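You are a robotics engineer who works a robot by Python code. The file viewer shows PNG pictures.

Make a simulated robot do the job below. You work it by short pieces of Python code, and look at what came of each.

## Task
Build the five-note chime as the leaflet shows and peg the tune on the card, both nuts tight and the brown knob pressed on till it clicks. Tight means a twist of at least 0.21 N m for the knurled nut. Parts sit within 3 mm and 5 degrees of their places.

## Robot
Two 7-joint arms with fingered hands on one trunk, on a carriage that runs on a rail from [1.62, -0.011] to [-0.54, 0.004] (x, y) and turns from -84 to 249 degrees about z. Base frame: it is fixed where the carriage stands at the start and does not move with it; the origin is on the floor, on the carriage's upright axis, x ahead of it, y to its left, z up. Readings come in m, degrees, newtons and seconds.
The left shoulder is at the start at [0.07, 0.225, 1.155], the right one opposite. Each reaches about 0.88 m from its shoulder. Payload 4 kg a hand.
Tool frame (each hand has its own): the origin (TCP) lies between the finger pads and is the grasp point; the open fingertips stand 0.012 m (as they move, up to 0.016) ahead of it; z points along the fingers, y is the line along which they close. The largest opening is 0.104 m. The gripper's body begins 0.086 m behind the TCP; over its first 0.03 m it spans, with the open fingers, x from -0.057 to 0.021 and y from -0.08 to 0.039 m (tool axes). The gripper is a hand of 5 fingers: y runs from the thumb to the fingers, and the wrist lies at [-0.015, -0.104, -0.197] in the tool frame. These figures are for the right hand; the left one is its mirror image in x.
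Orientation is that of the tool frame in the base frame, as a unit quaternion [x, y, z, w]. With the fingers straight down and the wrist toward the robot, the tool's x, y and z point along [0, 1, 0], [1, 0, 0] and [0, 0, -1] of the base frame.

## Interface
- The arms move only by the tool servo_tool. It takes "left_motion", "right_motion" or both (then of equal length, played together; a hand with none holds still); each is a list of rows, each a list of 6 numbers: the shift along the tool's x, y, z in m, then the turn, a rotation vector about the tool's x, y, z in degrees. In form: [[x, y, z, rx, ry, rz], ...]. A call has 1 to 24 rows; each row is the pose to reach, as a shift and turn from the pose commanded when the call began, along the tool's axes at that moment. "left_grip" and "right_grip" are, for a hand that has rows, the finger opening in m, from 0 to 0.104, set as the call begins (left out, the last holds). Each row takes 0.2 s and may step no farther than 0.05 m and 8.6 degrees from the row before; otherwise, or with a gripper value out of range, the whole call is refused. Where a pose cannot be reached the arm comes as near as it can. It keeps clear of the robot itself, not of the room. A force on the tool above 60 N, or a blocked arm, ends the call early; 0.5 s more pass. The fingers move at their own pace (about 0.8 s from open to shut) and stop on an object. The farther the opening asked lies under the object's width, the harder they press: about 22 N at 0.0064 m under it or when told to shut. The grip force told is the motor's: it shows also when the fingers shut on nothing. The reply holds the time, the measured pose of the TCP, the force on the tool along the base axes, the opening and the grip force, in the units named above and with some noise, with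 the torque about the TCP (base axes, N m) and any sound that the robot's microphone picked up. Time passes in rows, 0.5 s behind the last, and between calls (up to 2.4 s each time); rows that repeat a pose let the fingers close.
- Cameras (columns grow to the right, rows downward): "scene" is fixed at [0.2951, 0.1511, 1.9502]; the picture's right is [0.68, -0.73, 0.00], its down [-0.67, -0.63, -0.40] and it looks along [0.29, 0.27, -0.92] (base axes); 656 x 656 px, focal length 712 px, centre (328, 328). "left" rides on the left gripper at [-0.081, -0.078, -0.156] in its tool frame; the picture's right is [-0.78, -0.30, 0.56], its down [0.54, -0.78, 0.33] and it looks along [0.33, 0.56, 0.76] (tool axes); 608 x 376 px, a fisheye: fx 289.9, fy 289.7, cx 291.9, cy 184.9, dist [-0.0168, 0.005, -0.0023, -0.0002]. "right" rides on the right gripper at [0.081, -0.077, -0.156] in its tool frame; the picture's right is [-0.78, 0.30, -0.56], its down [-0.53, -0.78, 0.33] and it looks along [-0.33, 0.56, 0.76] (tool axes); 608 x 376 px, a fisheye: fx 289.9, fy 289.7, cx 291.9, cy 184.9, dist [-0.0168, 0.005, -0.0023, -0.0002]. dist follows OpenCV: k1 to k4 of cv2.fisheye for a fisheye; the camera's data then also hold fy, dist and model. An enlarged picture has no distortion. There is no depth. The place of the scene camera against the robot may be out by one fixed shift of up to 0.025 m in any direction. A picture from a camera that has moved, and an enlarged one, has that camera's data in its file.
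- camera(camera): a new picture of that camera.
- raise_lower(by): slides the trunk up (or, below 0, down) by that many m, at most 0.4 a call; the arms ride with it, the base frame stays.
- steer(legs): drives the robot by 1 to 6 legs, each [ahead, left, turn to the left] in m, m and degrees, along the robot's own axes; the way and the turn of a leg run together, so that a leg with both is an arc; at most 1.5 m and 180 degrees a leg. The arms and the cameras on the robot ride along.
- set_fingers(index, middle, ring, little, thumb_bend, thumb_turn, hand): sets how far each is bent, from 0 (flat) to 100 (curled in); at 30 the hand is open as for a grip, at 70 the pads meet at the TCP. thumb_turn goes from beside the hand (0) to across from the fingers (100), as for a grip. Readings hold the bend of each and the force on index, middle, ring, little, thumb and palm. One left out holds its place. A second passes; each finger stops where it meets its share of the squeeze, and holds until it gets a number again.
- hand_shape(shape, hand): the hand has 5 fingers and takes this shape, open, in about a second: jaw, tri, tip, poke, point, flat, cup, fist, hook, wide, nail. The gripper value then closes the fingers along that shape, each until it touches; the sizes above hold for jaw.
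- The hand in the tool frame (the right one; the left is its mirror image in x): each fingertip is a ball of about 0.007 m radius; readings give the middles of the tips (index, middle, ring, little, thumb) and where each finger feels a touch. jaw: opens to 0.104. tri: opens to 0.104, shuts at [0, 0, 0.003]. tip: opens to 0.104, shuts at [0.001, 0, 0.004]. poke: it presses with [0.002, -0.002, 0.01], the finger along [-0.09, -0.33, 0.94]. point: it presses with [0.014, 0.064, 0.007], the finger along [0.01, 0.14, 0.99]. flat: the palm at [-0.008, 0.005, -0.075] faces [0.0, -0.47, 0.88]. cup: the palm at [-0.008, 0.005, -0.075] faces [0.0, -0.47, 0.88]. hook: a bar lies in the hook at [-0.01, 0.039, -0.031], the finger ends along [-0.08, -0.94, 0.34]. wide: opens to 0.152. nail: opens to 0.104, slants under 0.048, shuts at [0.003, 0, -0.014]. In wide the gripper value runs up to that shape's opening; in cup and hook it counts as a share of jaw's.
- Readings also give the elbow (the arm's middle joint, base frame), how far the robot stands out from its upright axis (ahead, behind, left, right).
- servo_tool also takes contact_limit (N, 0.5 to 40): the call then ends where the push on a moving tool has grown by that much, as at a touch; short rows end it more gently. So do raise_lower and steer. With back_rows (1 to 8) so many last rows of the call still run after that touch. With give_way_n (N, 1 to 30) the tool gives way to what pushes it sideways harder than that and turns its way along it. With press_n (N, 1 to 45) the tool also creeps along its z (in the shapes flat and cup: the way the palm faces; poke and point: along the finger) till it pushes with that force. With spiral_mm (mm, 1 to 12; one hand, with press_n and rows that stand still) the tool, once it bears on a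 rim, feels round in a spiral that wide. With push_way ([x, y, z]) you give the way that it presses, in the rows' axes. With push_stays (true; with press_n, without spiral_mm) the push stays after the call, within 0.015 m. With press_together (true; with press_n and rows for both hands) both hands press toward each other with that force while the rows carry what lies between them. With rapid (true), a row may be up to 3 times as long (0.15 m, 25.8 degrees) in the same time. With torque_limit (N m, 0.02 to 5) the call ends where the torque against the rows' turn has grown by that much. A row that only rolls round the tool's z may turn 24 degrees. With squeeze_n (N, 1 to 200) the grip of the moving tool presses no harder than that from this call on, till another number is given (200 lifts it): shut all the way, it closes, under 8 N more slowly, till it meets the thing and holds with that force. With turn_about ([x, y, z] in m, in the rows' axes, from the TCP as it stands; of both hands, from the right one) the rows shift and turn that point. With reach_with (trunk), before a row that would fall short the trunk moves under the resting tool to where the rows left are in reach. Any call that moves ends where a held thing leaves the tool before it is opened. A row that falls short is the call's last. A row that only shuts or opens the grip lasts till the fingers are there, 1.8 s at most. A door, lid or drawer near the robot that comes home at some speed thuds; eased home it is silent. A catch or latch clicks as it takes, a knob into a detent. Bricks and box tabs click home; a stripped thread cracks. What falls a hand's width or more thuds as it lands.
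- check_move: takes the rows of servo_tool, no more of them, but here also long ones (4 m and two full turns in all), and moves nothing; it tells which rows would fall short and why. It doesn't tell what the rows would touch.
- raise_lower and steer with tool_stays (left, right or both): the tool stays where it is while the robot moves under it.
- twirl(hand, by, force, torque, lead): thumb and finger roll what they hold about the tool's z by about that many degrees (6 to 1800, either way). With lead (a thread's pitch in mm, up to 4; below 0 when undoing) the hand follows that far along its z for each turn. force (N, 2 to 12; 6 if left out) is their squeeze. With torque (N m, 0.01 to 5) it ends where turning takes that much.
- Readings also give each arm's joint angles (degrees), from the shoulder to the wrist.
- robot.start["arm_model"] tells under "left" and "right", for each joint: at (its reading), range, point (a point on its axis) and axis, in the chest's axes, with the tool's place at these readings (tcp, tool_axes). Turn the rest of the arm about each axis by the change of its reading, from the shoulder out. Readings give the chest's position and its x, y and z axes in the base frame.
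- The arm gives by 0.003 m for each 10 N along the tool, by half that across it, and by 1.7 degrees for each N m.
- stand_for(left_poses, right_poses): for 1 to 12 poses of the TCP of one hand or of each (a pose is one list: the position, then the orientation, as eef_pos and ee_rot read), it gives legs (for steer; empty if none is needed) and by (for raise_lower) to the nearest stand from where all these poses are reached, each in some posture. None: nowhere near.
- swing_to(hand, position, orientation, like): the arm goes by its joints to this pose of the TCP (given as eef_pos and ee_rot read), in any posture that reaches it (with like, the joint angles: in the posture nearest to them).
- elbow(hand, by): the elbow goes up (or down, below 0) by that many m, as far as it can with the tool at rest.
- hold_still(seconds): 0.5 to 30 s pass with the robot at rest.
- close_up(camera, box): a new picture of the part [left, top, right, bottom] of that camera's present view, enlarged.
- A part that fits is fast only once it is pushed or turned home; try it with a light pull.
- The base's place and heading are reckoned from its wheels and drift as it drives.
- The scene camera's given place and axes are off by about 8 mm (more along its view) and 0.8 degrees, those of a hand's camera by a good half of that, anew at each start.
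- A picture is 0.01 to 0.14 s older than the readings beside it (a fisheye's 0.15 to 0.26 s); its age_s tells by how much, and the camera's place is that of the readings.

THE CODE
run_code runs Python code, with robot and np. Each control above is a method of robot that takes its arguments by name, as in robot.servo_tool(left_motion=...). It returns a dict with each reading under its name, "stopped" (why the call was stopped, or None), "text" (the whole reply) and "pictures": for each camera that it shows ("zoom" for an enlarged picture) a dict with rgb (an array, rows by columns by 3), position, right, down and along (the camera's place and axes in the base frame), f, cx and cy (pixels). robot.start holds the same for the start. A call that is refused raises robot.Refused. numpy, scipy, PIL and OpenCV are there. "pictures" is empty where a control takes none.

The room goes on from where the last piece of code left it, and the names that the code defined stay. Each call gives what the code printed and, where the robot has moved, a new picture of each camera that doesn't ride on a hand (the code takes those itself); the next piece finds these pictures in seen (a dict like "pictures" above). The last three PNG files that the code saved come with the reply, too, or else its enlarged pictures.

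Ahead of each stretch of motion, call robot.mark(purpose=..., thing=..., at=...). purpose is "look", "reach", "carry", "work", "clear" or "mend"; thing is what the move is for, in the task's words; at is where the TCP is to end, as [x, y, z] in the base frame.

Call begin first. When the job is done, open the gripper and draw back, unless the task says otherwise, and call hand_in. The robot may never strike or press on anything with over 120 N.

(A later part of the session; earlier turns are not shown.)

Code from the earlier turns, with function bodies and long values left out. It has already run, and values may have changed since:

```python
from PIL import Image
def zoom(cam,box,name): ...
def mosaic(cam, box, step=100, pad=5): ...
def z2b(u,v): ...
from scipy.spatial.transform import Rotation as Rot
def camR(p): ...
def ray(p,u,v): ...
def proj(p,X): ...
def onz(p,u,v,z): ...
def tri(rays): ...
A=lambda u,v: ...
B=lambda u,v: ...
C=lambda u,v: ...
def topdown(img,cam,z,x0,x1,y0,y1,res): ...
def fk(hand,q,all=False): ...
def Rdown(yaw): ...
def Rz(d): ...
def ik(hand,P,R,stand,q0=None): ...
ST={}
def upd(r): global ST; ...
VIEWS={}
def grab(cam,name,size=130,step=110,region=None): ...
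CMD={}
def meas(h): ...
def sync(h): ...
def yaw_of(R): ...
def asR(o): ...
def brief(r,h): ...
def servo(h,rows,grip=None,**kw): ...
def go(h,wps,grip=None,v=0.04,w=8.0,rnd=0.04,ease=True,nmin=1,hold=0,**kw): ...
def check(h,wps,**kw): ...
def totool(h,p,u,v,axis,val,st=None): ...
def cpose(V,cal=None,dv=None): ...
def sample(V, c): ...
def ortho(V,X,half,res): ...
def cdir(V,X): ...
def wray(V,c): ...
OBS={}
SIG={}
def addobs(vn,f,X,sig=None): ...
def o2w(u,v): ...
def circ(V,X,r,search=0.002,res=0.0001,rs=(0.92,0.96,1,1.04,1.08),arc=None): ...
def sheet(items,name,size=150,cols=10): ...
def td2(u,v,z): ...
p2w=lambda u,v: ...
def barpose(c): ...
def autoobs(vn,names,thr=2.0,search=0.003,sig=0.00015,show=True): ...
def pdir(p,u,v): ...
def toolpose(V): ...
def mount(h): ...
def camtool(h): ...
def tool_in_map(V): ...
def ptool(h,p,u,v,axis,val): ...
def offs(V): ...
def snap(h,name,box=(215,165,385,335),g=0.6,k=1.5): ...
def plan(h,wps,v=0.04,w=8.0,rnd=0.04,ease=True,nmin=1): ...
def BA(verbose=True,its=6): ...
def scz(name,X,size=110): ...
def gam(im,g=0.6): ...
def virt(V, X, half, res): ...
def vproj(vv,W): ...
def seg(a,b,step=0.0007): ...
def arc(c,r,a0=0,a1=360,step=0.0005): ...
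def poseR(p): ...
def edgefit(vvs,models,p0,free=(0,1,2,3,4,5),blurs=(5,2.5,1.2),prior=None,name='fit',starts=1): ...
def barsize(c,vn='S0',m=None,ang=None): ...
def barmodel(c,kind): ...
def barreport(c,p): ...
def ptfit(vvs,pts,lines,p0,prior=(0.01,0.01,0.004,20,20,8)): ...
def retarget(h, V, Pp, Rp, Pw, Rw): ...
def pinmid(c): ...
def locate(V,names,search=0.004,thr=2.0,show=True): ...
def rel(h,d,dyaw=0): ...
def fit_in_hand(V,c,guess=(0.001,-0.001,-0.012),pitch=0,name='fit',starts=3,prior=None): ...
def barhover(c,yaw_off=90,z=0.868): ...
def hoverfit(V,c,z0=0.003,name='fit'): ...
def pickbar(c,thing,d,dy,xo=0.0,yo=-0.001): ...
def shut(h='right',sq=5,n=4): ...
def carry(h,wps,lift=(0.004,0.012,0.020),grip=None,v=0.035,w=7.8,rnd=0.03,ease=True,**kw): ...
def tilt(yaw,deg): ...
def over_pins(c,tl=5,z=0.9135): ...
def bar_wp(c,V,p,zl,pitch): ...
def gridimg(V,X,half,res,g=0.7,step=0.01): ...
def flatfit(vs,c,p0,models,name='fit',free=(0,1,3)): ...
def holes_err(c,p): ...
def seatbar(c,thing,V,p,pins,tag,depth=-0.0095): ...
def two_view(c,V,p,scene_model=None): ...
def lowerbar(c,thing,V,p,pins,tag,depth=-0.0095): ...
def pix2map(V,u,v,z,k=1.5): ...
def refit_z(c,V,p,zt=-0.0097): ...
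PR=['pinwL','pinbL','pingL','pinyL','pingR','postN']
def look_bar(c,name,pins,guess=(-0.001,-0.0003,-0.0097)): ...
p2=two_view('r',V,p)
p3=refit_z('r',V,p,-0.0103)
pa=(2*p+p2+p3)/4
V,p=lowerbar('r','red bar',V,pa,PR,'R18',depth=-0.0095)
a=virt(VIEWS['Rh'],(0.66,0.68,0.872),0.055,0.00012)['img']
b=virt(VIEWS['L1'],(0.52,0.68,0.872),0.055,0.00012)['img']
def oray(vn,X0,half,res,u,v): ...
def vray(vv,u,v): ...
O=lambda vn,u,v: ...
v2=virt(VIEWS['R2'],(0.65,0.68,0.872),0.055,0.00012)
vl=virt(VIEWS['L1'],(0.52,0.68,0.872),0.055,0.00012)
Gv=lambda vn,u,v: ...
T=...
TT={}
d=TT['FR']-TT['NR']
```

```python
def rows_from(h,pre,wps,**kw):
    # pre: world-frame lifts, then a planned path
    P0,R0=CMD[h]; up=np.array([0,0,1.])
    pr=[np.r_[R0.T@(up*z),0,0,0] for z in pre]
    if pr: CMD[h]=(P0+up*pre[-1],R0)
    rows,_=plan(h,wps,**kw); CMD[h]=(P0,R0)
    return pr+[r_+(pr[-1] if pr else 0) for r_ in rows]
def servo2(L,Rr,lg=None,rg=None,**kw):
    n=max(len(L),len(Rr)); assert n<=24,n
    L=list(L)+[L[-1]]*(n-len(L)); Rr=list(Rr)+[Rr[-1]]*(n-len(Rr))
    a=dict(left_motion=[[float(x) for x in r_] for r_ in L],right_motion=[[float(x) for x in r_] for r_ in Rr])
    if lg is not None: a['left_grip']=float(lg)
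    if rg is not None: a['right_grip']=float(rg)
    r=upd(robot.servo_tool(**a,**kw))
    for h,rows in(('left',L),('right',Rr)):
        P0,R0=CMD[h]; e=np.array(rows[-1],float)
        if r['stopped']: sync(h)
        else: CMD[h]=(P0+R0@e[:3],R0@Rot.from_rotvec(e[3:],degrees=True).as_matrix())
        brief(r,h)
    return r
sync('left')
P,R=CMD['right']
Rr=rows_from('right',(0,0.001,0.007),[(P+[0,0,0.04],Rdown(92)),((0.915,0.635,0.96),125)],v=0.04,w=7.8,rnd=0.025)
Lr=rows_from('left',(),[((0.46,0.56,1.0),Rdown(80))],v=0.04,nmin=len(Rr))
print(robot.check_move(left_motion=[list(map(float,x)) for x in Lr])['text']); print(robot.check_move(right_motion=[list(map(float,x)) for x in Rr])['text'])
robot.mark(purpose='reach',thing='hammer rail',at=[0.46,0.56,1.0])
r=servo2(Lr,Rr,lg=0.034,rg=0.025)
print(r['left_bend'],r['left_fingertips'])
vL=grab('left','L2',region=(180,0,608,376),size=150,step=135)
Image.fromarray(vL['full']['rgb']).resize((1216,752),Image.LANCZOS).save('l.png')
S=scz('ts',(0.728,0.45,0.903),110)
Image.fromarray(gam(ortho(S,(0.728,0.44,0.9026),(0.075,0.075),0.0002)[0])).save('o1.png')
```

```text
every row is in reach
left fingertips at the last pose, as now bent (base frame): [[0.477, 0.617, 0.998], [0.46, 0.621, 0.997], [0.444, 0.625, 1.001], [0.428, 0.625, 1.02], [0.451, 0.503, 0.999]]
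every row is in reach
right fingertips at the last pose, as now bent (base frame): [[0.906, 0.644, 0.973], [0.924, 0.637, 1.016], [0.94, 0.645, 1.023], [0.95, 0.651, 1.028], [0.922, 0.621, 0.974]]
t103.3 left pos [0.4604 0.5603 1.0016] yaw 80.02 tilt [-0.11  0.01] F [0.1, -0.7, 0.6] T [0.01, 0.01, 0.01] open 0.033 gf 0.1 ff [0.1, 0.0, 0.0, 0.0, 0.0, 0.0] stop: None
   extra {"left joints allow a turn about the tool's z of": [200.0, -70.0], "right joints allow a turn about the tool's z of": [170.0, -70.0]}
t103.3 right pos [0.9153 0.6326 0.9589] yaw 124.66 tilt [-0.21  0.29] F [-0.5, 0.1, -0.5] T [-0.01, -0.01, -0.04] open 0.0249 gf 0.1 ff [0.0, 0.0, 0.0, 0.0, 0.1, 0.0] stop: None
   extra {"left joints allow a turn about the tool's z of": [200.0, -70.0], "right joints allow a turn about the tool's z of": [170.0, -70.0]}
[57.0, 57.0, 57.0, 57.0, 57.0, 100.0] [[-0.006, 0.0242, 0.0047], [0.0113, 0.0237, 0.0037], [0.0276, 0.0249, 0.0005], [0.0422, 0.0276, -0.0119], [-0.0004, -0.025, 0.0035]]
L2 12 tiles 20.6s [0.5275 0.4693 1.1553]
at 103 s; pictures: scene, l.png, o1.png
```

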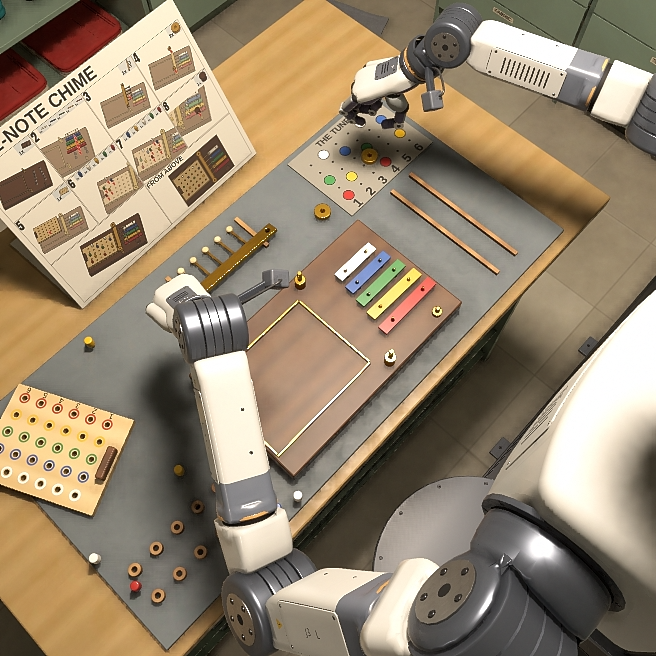

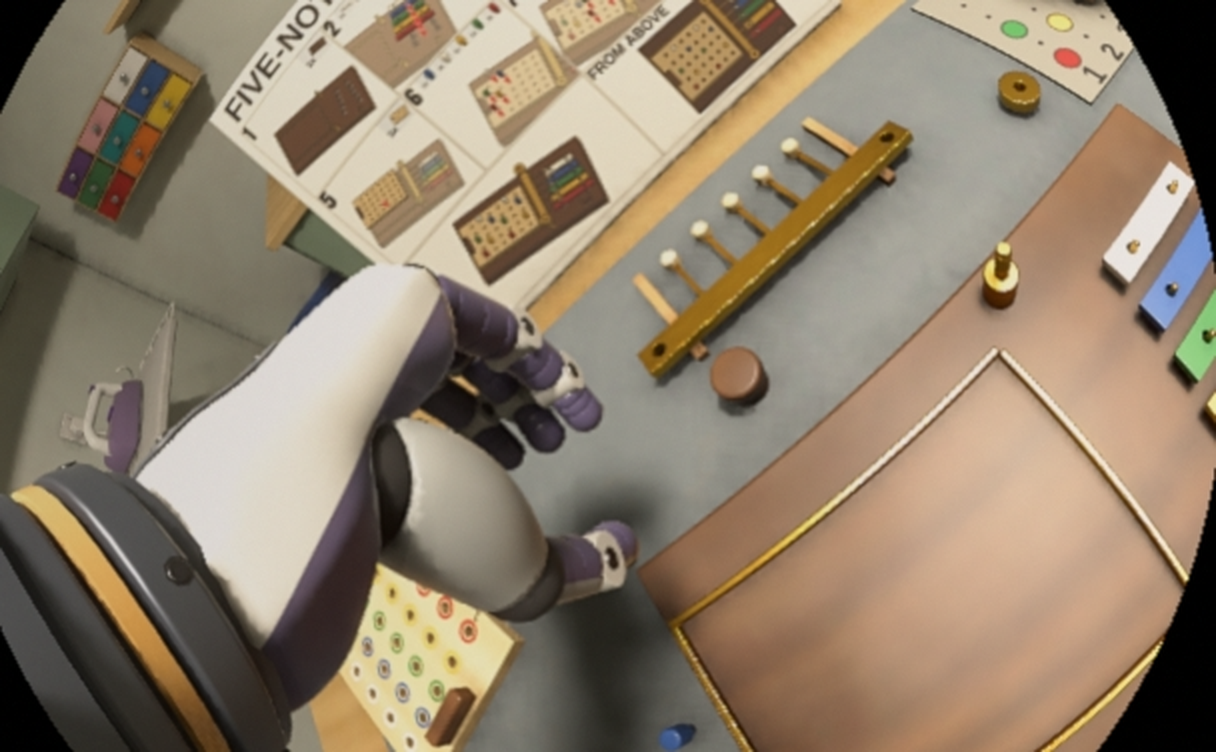

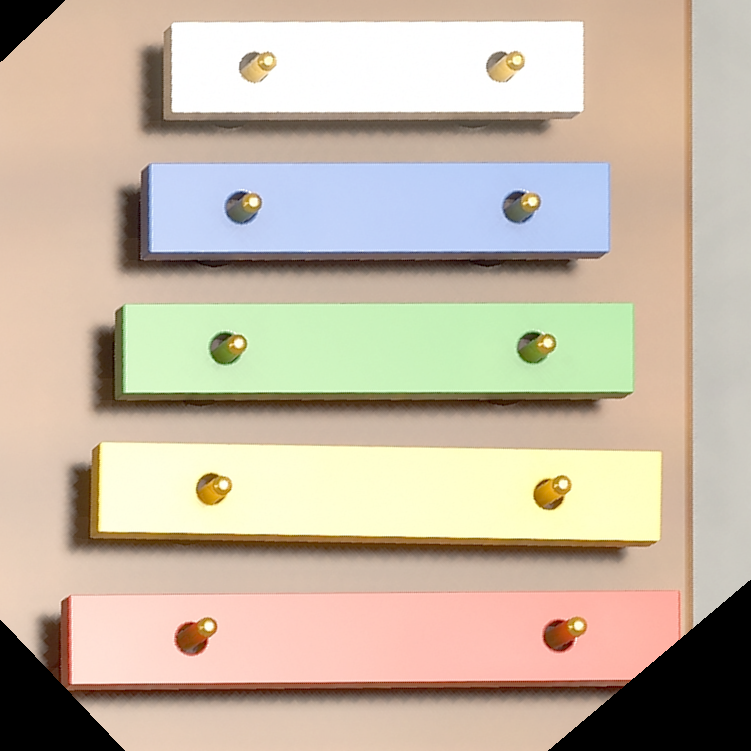

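```python
for vn in('R9','R10','R11','R12','R13','R14','R15','R16','R17','R18'):
    for f,c in VIEWS[vn]['obs'][:5]:
        if f.startswith('pin') or f.startswith('post'): OBS[(vn,f)]=c; SIG[(vn,f)]=0.00015
for f,c in VIEWS['Rh']['obs']:
    if f[0]=='c': OBS[('Rh',f)]=c; SIG[('Rh',f)]=0.00015
autoobs('L2',['rail1','rail2','postF','pinwL','pinwR','pinbL','pingL','h04','h24','h02','h22','h32','h21','h01','c13','c14','c12','c24'],thr=1.9,search=0.005,sig=0.0002)
BA()
robot.mark(purpose='reach',thing='hammer rail',at=[0.46,0.56,1.0])
r=upd(robot.set_fingers(middle=92,little=92,hand='left'))
print(r['left_bend'],r['left_fingertips'],r['left_opening'])
```

```text
scene [ 0.5 19.6 11.4] [ 0.3  -0.28 -0.3 ] sd [1.8 1.5 2.3] [0.07 0.07 0.11]
left [-1.1 -0.4 -3.7] [0.06 0.09 0.2 ] sd [1.4 1.1 1. ] [0.12 0.11 0.12]
right [ 1.5 -5.2 -7.3] [ 0.17  0.17 -0.27] sd [0.7 0.8 0.7] [0.09 0.09 0.11]
L1 37 med 0.07 max 1.03 nutA dv [1.3 0.6 0.2] [-0.04 -0.04 -0.33]
L2 11 med 0.07 max 4.31 pingL dv [-1.3 -0.4  0. ] [0.04 0.03 0.29]
R1 42 med 0.03 max 0.60 c51 dv [1.6 0.7 0.1] [ 0.11 -0.07 -0.29]
R10 5 med 0.08 max 0.16 pinwL dv [ 0.3  0.  -0.7] [-0.11 -0.04  0.08]
R11 5 med 0.06 max 0.08 pinyL dv [ 0.1 -1.3  0.2] [-0.04  0.01 -0.03]
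R12 4 med 0.04 max 0.07 pingL dv [-0.3 -0.8 -0.2] [-0.05  0.02  0.04]
R13 4 med 0.04 max 0.11 pinrL dv [ 1.3 -0.5 -0.5] [-0.09 -0.06  0.03]
R14 4 med 0.02 max 0.04 pinrL dv [-0.6 -0.1 -0.6] [-0.04  0.04  0.01]
R15 4 med 0.03 max 0.05 pinrL dv [ 0.4 -0.2 -0.5] [-0.05 -0.01  0.01]
R16 5 med 0.03 max 0.04 pinwL dv [-0.5  0.1  0.9] [0.08 0.   0.  ]
R17 5 med 0.02 max 0.04 pinyL dv [ 1.  -0.3 -0.2] [-0.02 -0.05 -0.  ]
R18 5 med 0.02 max 0.03 pinyL dv [-0.1  0.  -0.2] [-0.02  0.01  0.02]
R2 55 med 0.07 max 0.93 c34 dv [-0.3  0.   0.5] [ 0.03  0.12 -0.04]
R3 16 med 0.02 max 0.22 c34 dv [ 2.1  1.4 -0.9] [ 0.06 -0.15  0.  ]
R4 6 med 0.05 max 0.06 pinbL dv [-0.6  0.9 -0.5] [0.04 0.04 0.07]
R5 4 med 0.09 max 0.14 pingR dv [-1.2  0.2  1.1] [0.01 0.03 0.04]
R6 5 med 0.04 max 0.04 pingL dv [-0.1  1.   0.6] [ 0.08 -0.    0.03]
R7 5 med 0.04 max 0.08 pinyR dv [-0.4  0.5  0.5] [0.03 0.01 0.05]
R8 5 med 0.06 max 0.11 pinyR dv [-0.3 -0.  -0.9] [-0.01  0.04 -0.14]
R9 5 med 0.05 max 0.08 pinrL dv [-0.8 -0.6  0.7] [0.01 0.04 0.02]
Rh 8 med 0.04 max 0.10 c00 dv [-0.  -0.2  1. ] [-0.09 -0.08  0.13]
S0 55 med 0.03 max 0.25 c21 dv [0. 0. 0.] [0. 0. 0.]
S1 20 med 0.03 max 0.57 fNE dv [0. 0. 0.] [0. 0. 0.]
{'bar': 0.8646, 'board': 0.8717, 'card': 0.8628, 'grom': 0.8978, 'pin': 0.9092} cam in tool [ 0.0858 -0.0763 -0.1631] [-0.0823 -0.0785 -0.1581]
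[57.0, 81.0, 57.0, 79.0, 58.0, 100.0] [[-0.006, 0.0242, 0.0047], [0.01, -0.0106, -0.0183], [0.0276, 0.0249, 0.0005], [0.0346, -0.0089, -0.0241], [-0.0004, -0.025, 0.0035]] 0.0341
at 105 s; pictures: scene, sh.png
```

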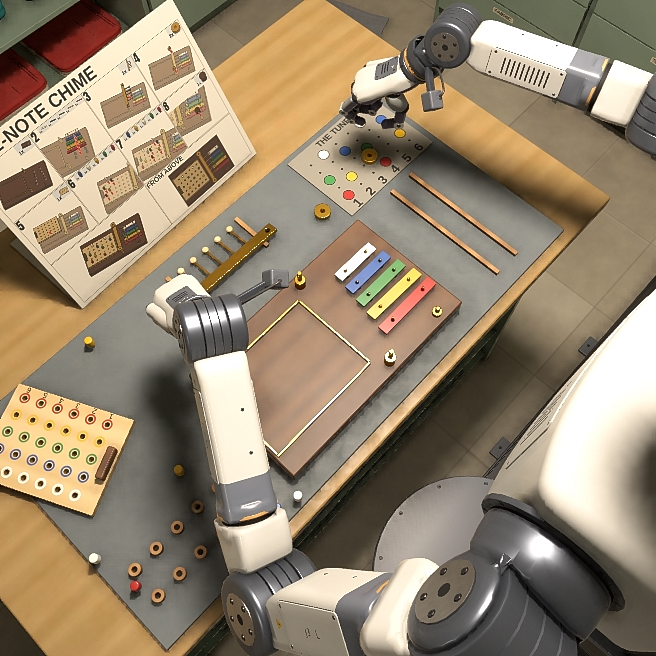

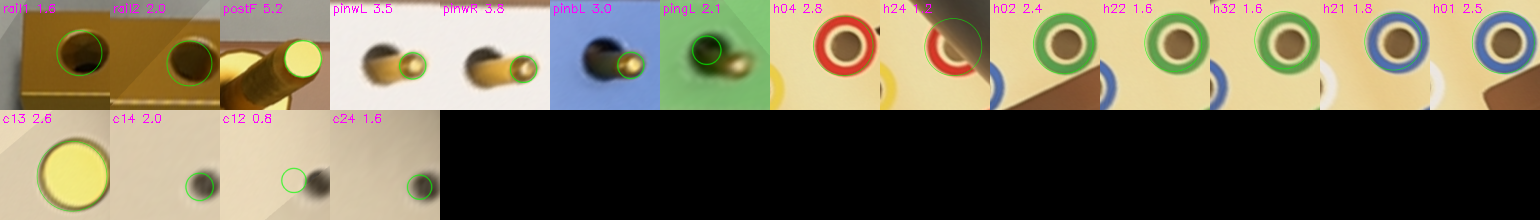

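```python
OBS.pop(('L2','pingL'),None)
print(r['text'][:900])
V=snap('left','t',box=(205,130,385,330))
```

```text
time: 104.6
left_eef_pos: [0.4602, 0.5604, 1.0014]
left_ee_rot: [0.087, 0.996, -0.002, 0.0]
left_ft_force: [-0.2, -0.3, 0.1]
left_mean force: [-0.19, 0.33, -0.11]
left_torque: [0.03, 0.0, -0.01]
left_opening: 0.0341
left_grasp_force: 0.1
left_shape: fingers
left_bend: [57.0, 81.0, 57.0, 79.0, 58.0, 100.0]
left_finger forces: [0.0, 0.0, 0.1, 0.1, 0.0, 0.0]
left_fingertips: [[-0.006, 0.0242, 0.0047], [0.01, -0.0106, -0.0183], [0.0276, 0.0249, 0.0005], [0.0346, -0.0089, -0.0241], [-0.0004, -0.025, 0.0035]]
left_joint angles: [26.6, 17.6, -28.4, 106.2, 16.4, -85.4, 21.7]
left_elbow: [0.2713, 0.2187, 1.0568]
right_eef_pos: [0.9156, 0.6328, 0.9586]
right_ee_rot: [-0.298, 0.955, -0.002, -0.003]
right_ft_force: [0.4, -0.1, 0.0]
right_mean force: [-0.13, -0.06, -0.04]
right_torque: [0.02, -0.04, 0.0]
right_opening: 0.0249
right_grasp_force: 0.0
right_shape: nail
right_bend: [71.0, 93.0, 95.0, 96.
at 105 s; pictures: snap.png
```

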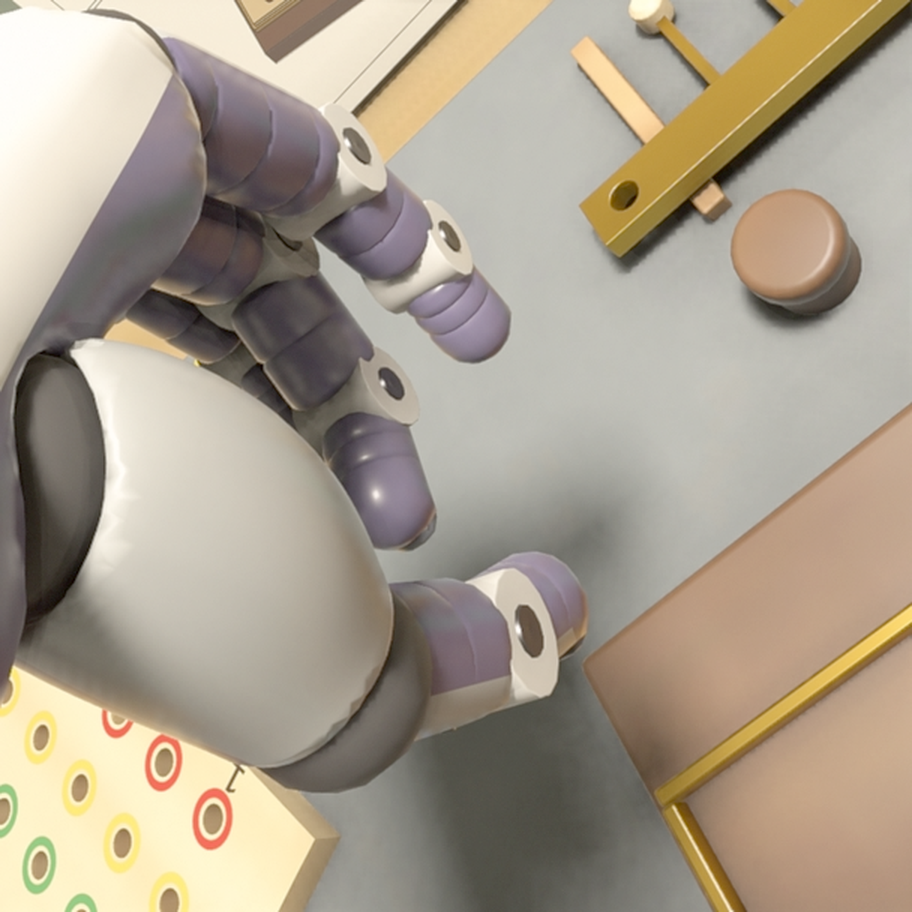

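```python
Rx=lambda d:Rot.from_euler('x',d,degrees=True).as_matrix(); Ry=lambda d:Rot.from_euler('y',d,degrees=True).as_matrix()
railC=(TT['FR']+TT['NR']+TT['FL']+TT['NL'])/4; print(railC)
RAIL0=np.r_[railC,0.06,0,-9.9]
Rg=Rz(0.06)@Rx(-9.9)@Ry(-5)@Rdown(90)
ctr=railC+poseR(RAIL0)@[0,0,-0.0035]
Pg=ctr-Rg@np.array([0.0108,0.003,0.0026]); print(Pg,ctr+Rg@np.array([-0.0168,0.021,0.002]))
Ph=Pg-Rg@np.array([0,0,0.022])
wps=[(Ph+[-0.01,-0.005,0.035],Rg),(Ph,Rg)]
check('left',wps+[(Pg,Rg)])
robot.mark(purpose='reach',thing='hammer rail',at=[float(x) for x in Ph])
r=go('left',wps,rnd=0.03,v=0.035)
print(r['left_bend'],r['left_fingertips'])
V=grab('left','L3',region=(224,20,484,330),size=150,step=130)
Image.fromarray(V['full']['rgb']).resize((1216,752),Image.LANCZOS).save('l.png')
S=scz('ts',(0.59,0.66,0.89),130)
Image.fromarray(gam(S['tiles'][0]['rgb'],0.7)).resize((984,984),Image.LANCZOS).save('o1.png')
```

```text
[0.5825 0.6614 0.8773]
[0.5931 0.6585 0.8779] [0.5994 0.6814 0.8698]
10 every row is in reach
left fingertips at the last pose, as now bent (base frame): [[0.601, 0.682, 0.871], [0.583, 0.652, 0.898], [0.567, 0.684, 0.872], [0.557, 0.655, 0.901], [0.594, 0.634, 0.88]]
t107.1 left pos [0.5918 0.6641 0.8993] yaw 89.82 tilt [-9.77 -4.81] F [0.3, 0.6, -0.2] T [0.01, -0.02, -0.02] open 0.0343 gf 0.0 ff [0.0, 0.0, 0.0, 0.0, 0.1, 0.0] stop: None
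   extra {"left joints allow a turn about the tool's z of": [60.0, -40.0]}
[57.0, 92.0, 57.0, 92.0, 57.0, 100.0] [[-0.006, 0.0242, 0.0047], [0.0096, -0.0138, -0.0429], [0.0276, 0.0249, 0.0005], [0.0336, -0.0151, -0.0528], [-0.0004, -0.025, 0.0035]]
L3 6 tiles 10.1s [0.6597 0.6152 1.0727]
at 107 s; pictures: scene, l.png, o1.png
```

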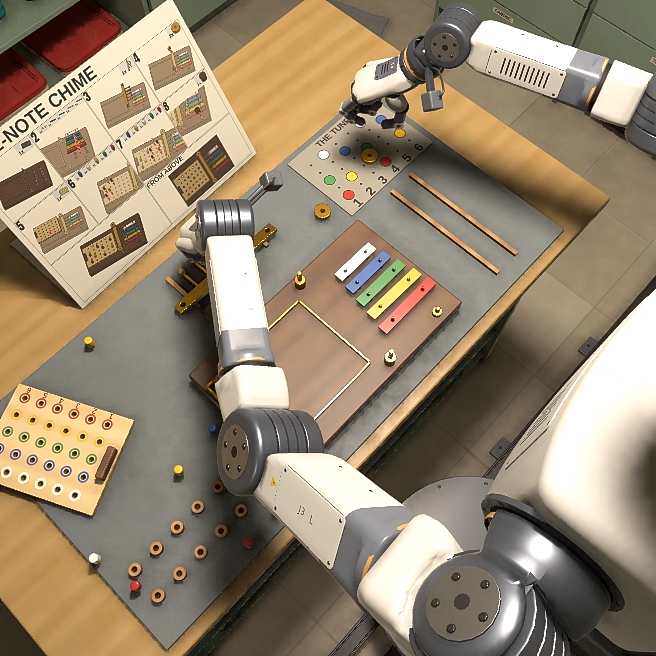

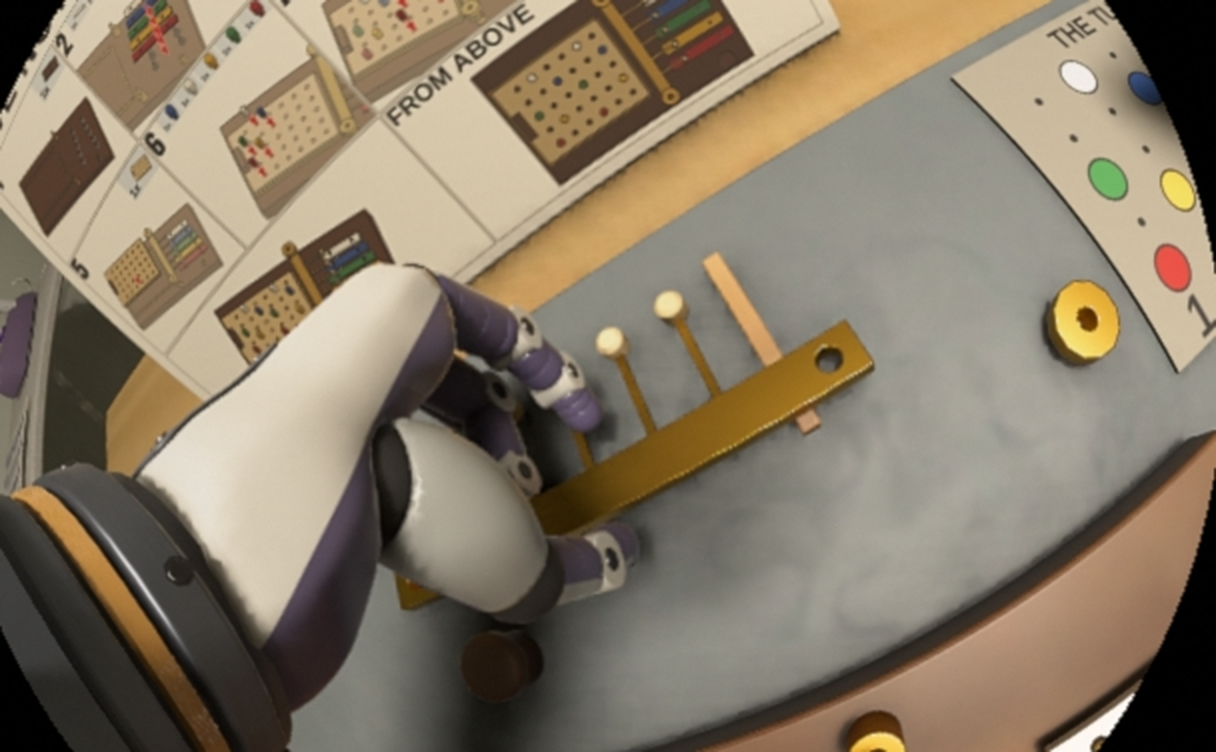

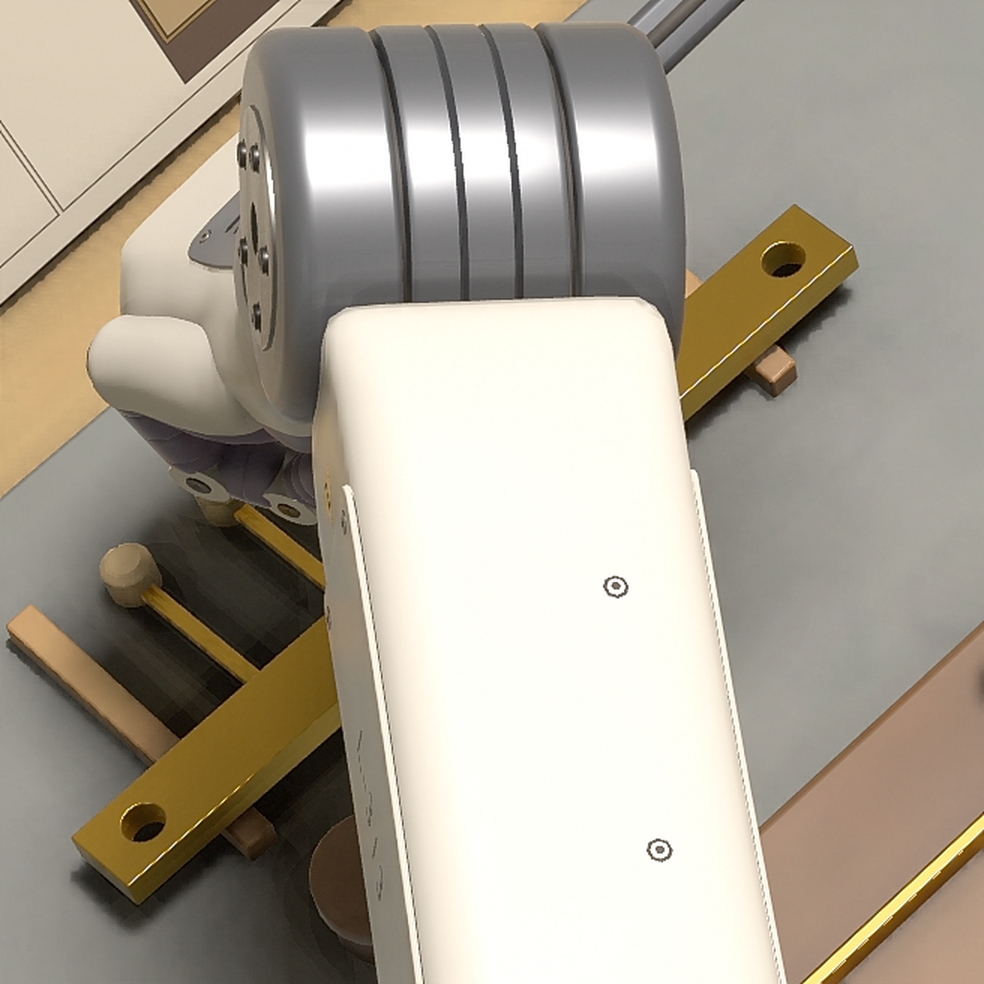

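```python
def railmodel(xa,xb,near=True,far=True,nb=False,fb=False,rods=(),heads=(),holes=(),ends=()):
    w=0.0096; m=[]
    for a,b in zip(xa,xb):
        if near: m.append(seg((a,-w,0),(b,-w,0)))
        if far: m.append(seg((a,w,0),(b,w,0)))
        if nb: m.append(seg((a,-w,-0.0076),(b,-w,-0.0076)))
        if fb: m.append(seg((a,w,-0.0076),(b,w,-0.0076)))
    for k in rods: m+=[seg((k*0.028-0.002,0.016,-0.0025),(k*0.028-0.002,0.046,-0.0025)),seg((k*0.028+0.002,0.016,-0.0025),(k*0.028+0.002,0.046,-0.0025))]
    for k in heads: m.append(arc((k*0.028,0.0543,0.001),0.0059,0,180))
    for k in holes: m.append(arc((k*0.0977,0,0),0.005,step=0.0003))
    for k in ends: m.append(seg((k*0.11,-w,0),(k*0.11,w,0),step=0.0004))
    return np.vstack(m)
mfull=railmodel([-0.11],[0.11],nb=True,rods=(-2,-1,0,1,2),heads=(-2,-1,0,1,2),holes=(-1,1),ends=(-1,1))
vvs=[virt(VIEWS[v],railC+[0,0.015,0],0.125,0.00028) for v in('S0','L2')]
RAIL0=edgefit(vvs,[mfull,mfull],RAIL0,blurs=(2,1.0),name='fit1')
mL=railmodel([0.0],[0.11],nb=True,rods=(1,2),heads=(1,2),holes=(1,),ends=(1,))
V['dv']=np.zeros(6)
vv=virt(V,railC+[0.05,0.015,0],0.075,0.00016)
pv=edgefit([vv],[mL],RAIL0,blurs=(14,7,3,1.2),starts=3,free=(0,1,2,3))
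def dv_from_obj(V,p_seen,p_true):
    # set the view's offset so that the seen object lands on its known pose
    dR=poseR(p_true)@poseR(p_seen).T; P,R=cpose(V); P2=p_true[:3]+dR@(P-p_seen[:3])
    P0,R0=cpose(V,dv=np.zeros(6)); V['dv']=np.r_[P2-P0,Rot.from_matrix(dR@R@R0.T).as_rotvec()]
    print('dv',np.round(V['dv'][:3]*1000,1),np.round(np.degrees(V['dv'][3:]),2))
dv_from_obj(V,pv,RAIL0)
P,R=tool_in_map(V); print('tool',P,'want',Ph)
pr=robot.camera(camera='right')['pictures']['right']; print(proj(pr,P))
Image.fromarray(pr['rgb']).resize((1216,752),Image.LANCZOS).save('r.png')
```

```text
fit [0.5832 0.6617 0.8782] [-0.08 -0.12 -8.19] score 6.24
fit [0.5843 0.6628 0.8783] [-0.12 -0.12 -8.19] score 4.89
dv [-1.  -1.  -0.2] [-0.    0.    0.04]
tool [0.5906 0.663  0.9009] want [0.5912 0.6622 0.8995]
[156.1017 -12.8018]
at 107 s; pictures: fit1.png, fit.png, r.png
```

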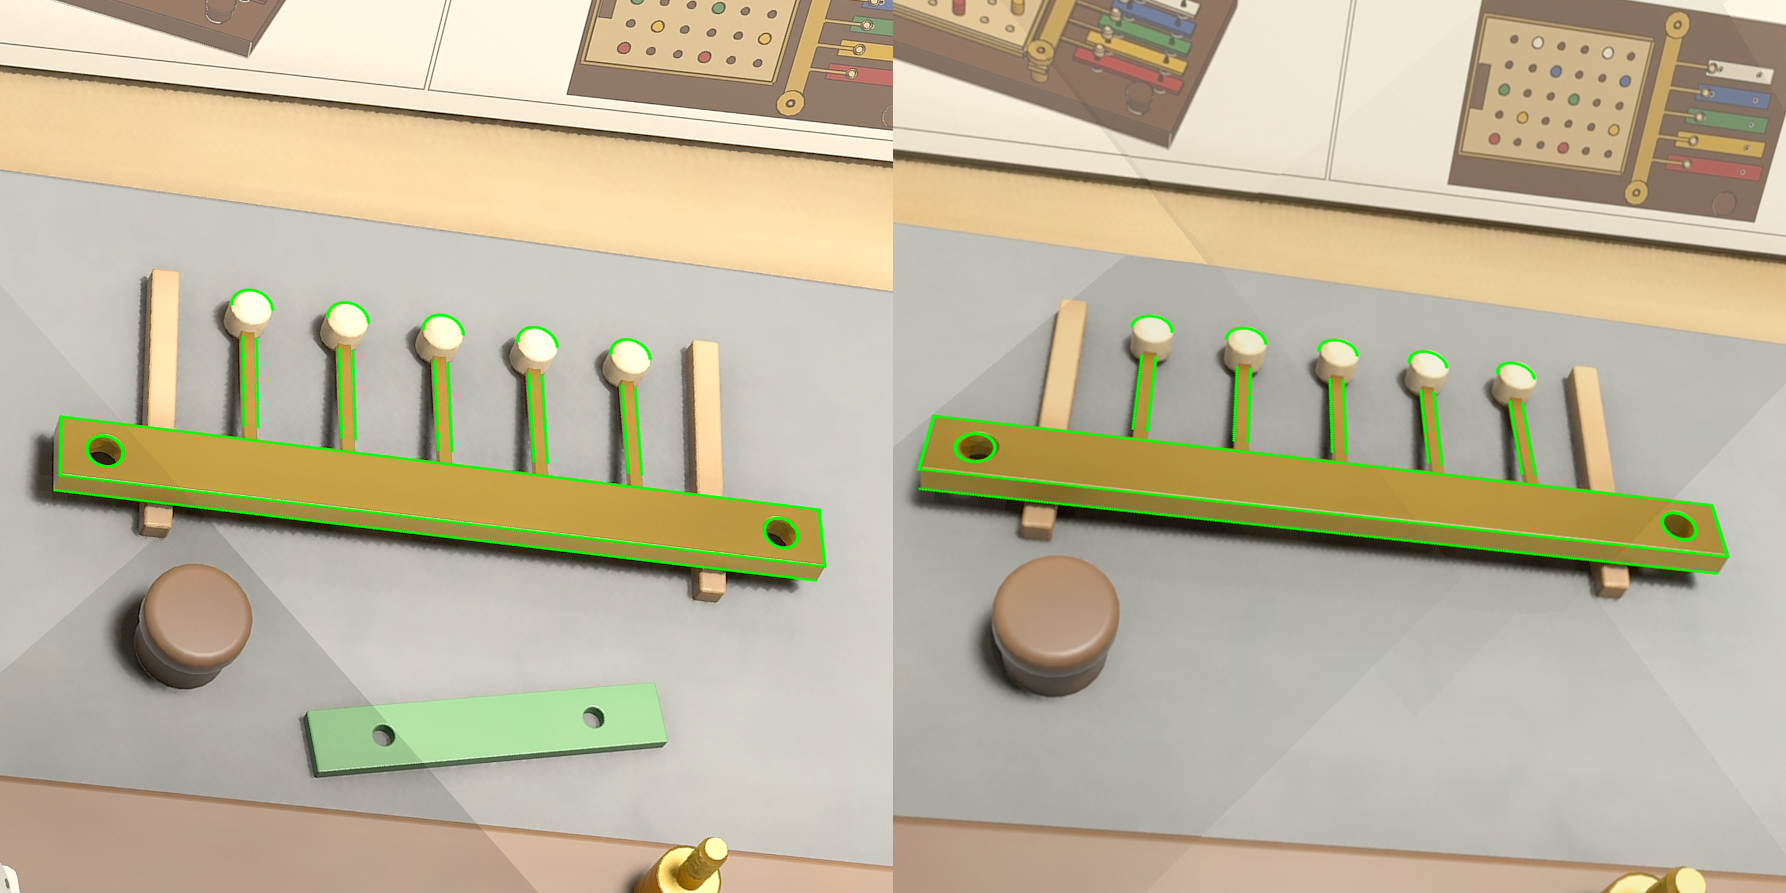

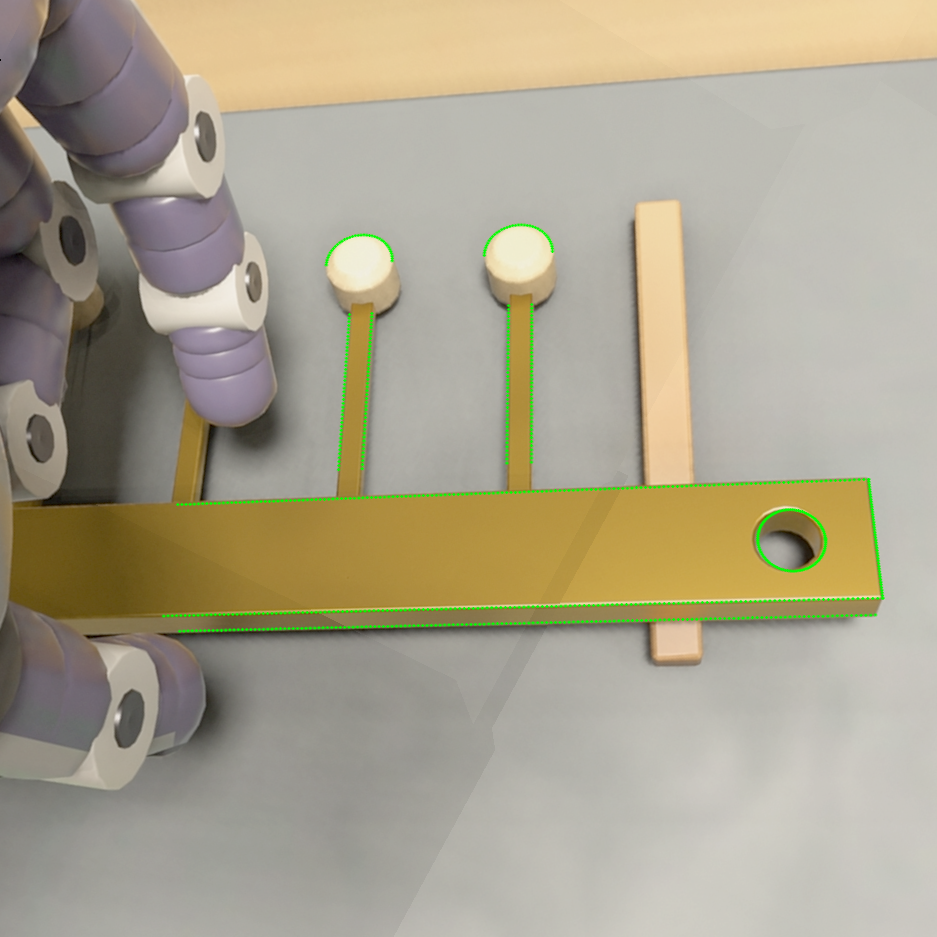

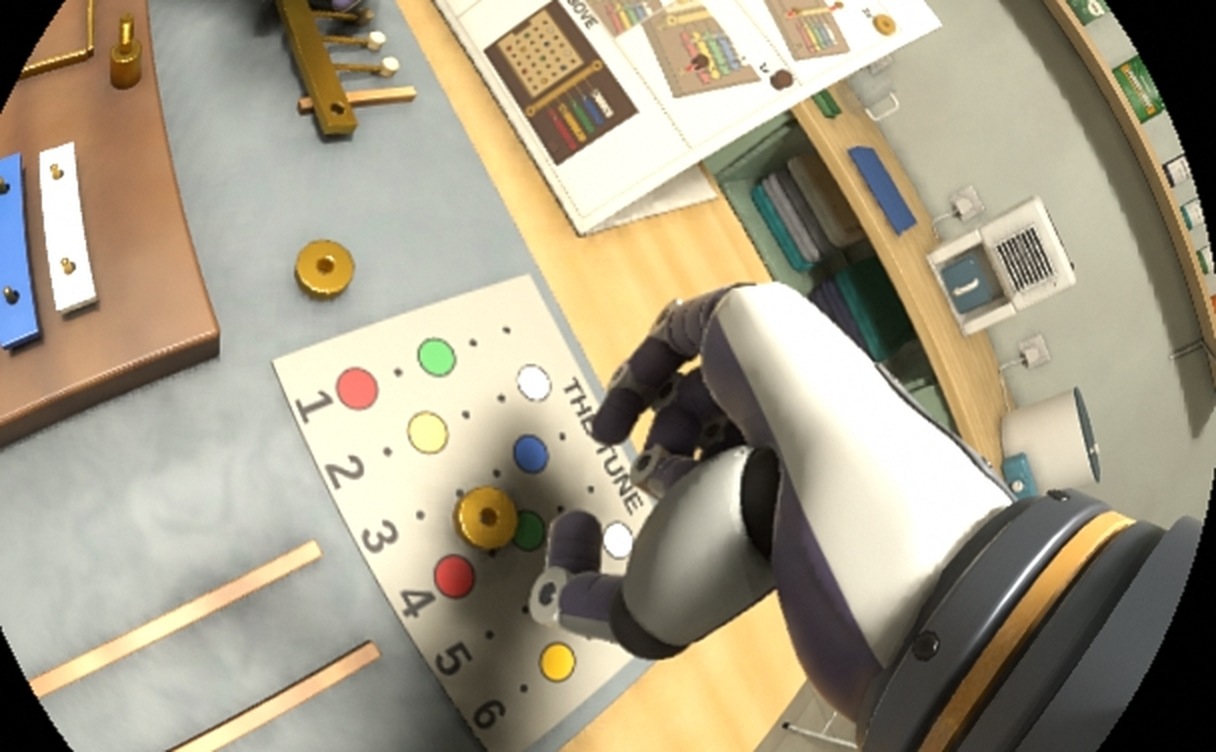

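```python
for i in(0,4): print(vproj(vv,cpose(V,dv=np.zeros(6))[0]+(P+R@np.array(ST['left_fingertips'][i])-cpose(V)[0])))
RAIL0[5]=-9.0; Rg=Rz(0.0)@Rx(-9.0)@Ry(-5)@Rdown(90)
ctr=RAIL0[:3]+poseR(RAIL0)@[0,0,-0.0035]; Pg=ctr-Rg@np.array([0.0108,0.003,0.0026])
Pn,Rn=retarget('left',V,P,R,Pg+[0,0,0.001],Rg)
robot.mark(purpose='reach',thing='hammer rail',at=[float(x) for x in Pn])
r=go('left',[(Pn-Rn@[0,0,0.012],Rn),(Pn,Rn)],v=0.007,rnd=0.003,contact_limit=2)
V=grab('left','L4',region=(224,80,484,330),size=150,step=130)
vv=virt(V,railC+[0.04,0.005,0],0.07,0.00015)
VR=grab('right','RW',region=(20,0,280,130),size=130,step=130)
v2=virt(VR,railC+[0.02,0.005,0],0.07,0.00015)
Image.fromarray(gam(np.hstack([vv['img'],v2['img']]))).save('o1.png')
```

```text
[233.2317 381.0422]
[155.2377 688.3234]
t108.7 left pos [0.5951 0.6585 0.8799] yaw 89.91 tilt [-9.52 -5.15] F [-0.9, 0.1, 0.0] T [0.02, -0.01, -0.03] open 0.0343 gf 0.1 ff [0.0, 0.1, 0.1, 0.1, 0.0, 0.1] stop: None
   extra {"left joints allow a turn about the tool's z of": [60.0, -40.0]}
L4 4 tiles 7.2s [0.6627 0.6092 1.051 ]
RW 2 tiles 4.6s [0.8946 0.525  1.1141]
at 109 s; pictures: scene, o1.png
```

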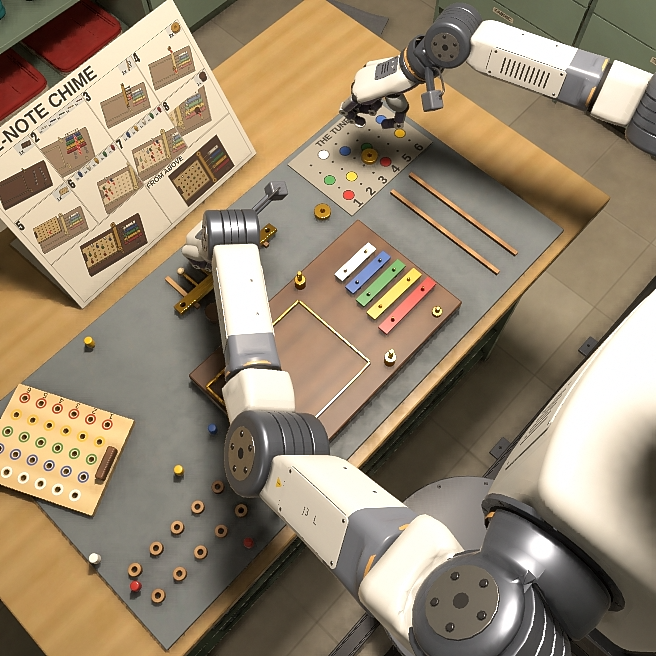

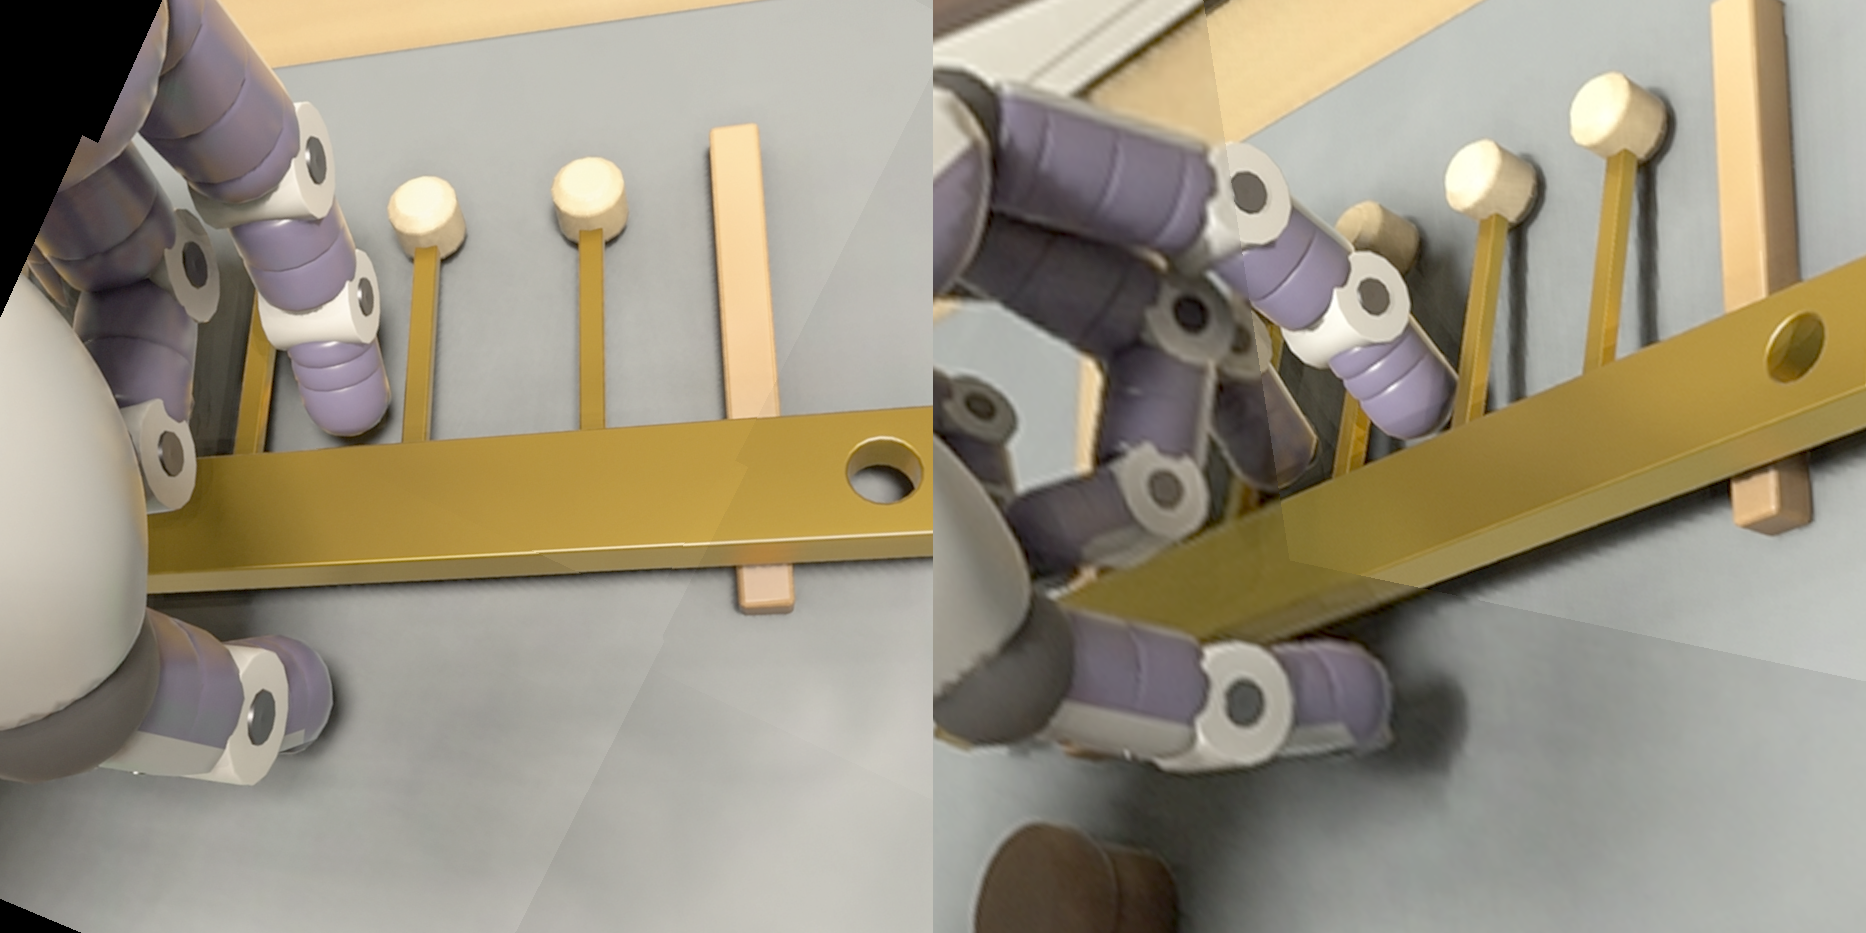

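```python
mL=railmodel([0.0],[0.11],nb=True,rods=(1,2),heads=(1,2),holes=(1,),ends=(1,))
for W in(V,VR):
    W['dv']=np.zeros(6)
    pv=edgefit([virt(W,railC+[0.05,0.015,0],0.075,0.00016)],[mL],RAIL0,blurs=(10,5,2.5,1.2),starts=3,free=(0,1,2,3) if W is V else (0,1,3),name='fit_'+W['name'])
    dv_from_obj(W,pv,RAIL0)
def vdir(vv,W,u,v):
    R0=cpose(W,dv=np.zeros(6))[1]; return wray(W,R0.T@vray(vv,u,v)[1])
P,R=tool_in_map(V); Rr=poseR(RAIL0)
for nm,a,b in(('index',(346,394),(477,394)),('thumb',(282,690),(405,690)),('thumb IP',(261,716),(311,702)),('index DIP',(366,295),(441,297))):
    X,e=tri([vdir(vv,V,*a),vdir(v2,VR,*b)]); print(nm,'in rail',np.round(Rr.T@(X-RAIL0[:3])*1000,1),'in tool',np.round(R.T@(X-P)*1000,1),round(e[0]*1000,2))
for t in np.array(ST['left_fingertips'])[[0,2,4]]: print(t*1000,np.round(Rr.T@(P+R@t-RAIL0[:3])*1000,1))
```

```text
fit [0.585  0.6617 0.8774] [-0.21 -0.12 -9.  ] score 5.06
dv [-1.6  0.3  0.8] [ 0.   -0.    0.12]
fit [0.5846 0.6593 0.8782] [-0.08 -0.12 -9.  ] score 4.19
dv [-1.3  2.4  0. ] [-0. -0.  0.]
index in rail [17.  20.  -0.7] in tool [-6.4 22.9  2.7] 0.17
thumb in rail [ 12.5 -28.9   1.8] in tool [ -1.9 -26.1   0. ] 0.42
thumb IP in rail [ 17.9 -38.5  21.4] in tool [ -8.9 -35.8 -19. ] 0.09
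index DIP in rail [24.1 28.1 13.8] in tool [-14.7  30.8 -11.2] 0.11
[-6.  24.2  4.7] [16.8 21.4 -2.8]
[27.6 24.9  0.5] [-17.   21.9  -1.6]
[ -0.4 -25.    3.5] [ 11.4 -27.9  -1.8]
at 109 s; pictures: fit_L4.png, fit_RW.png
```

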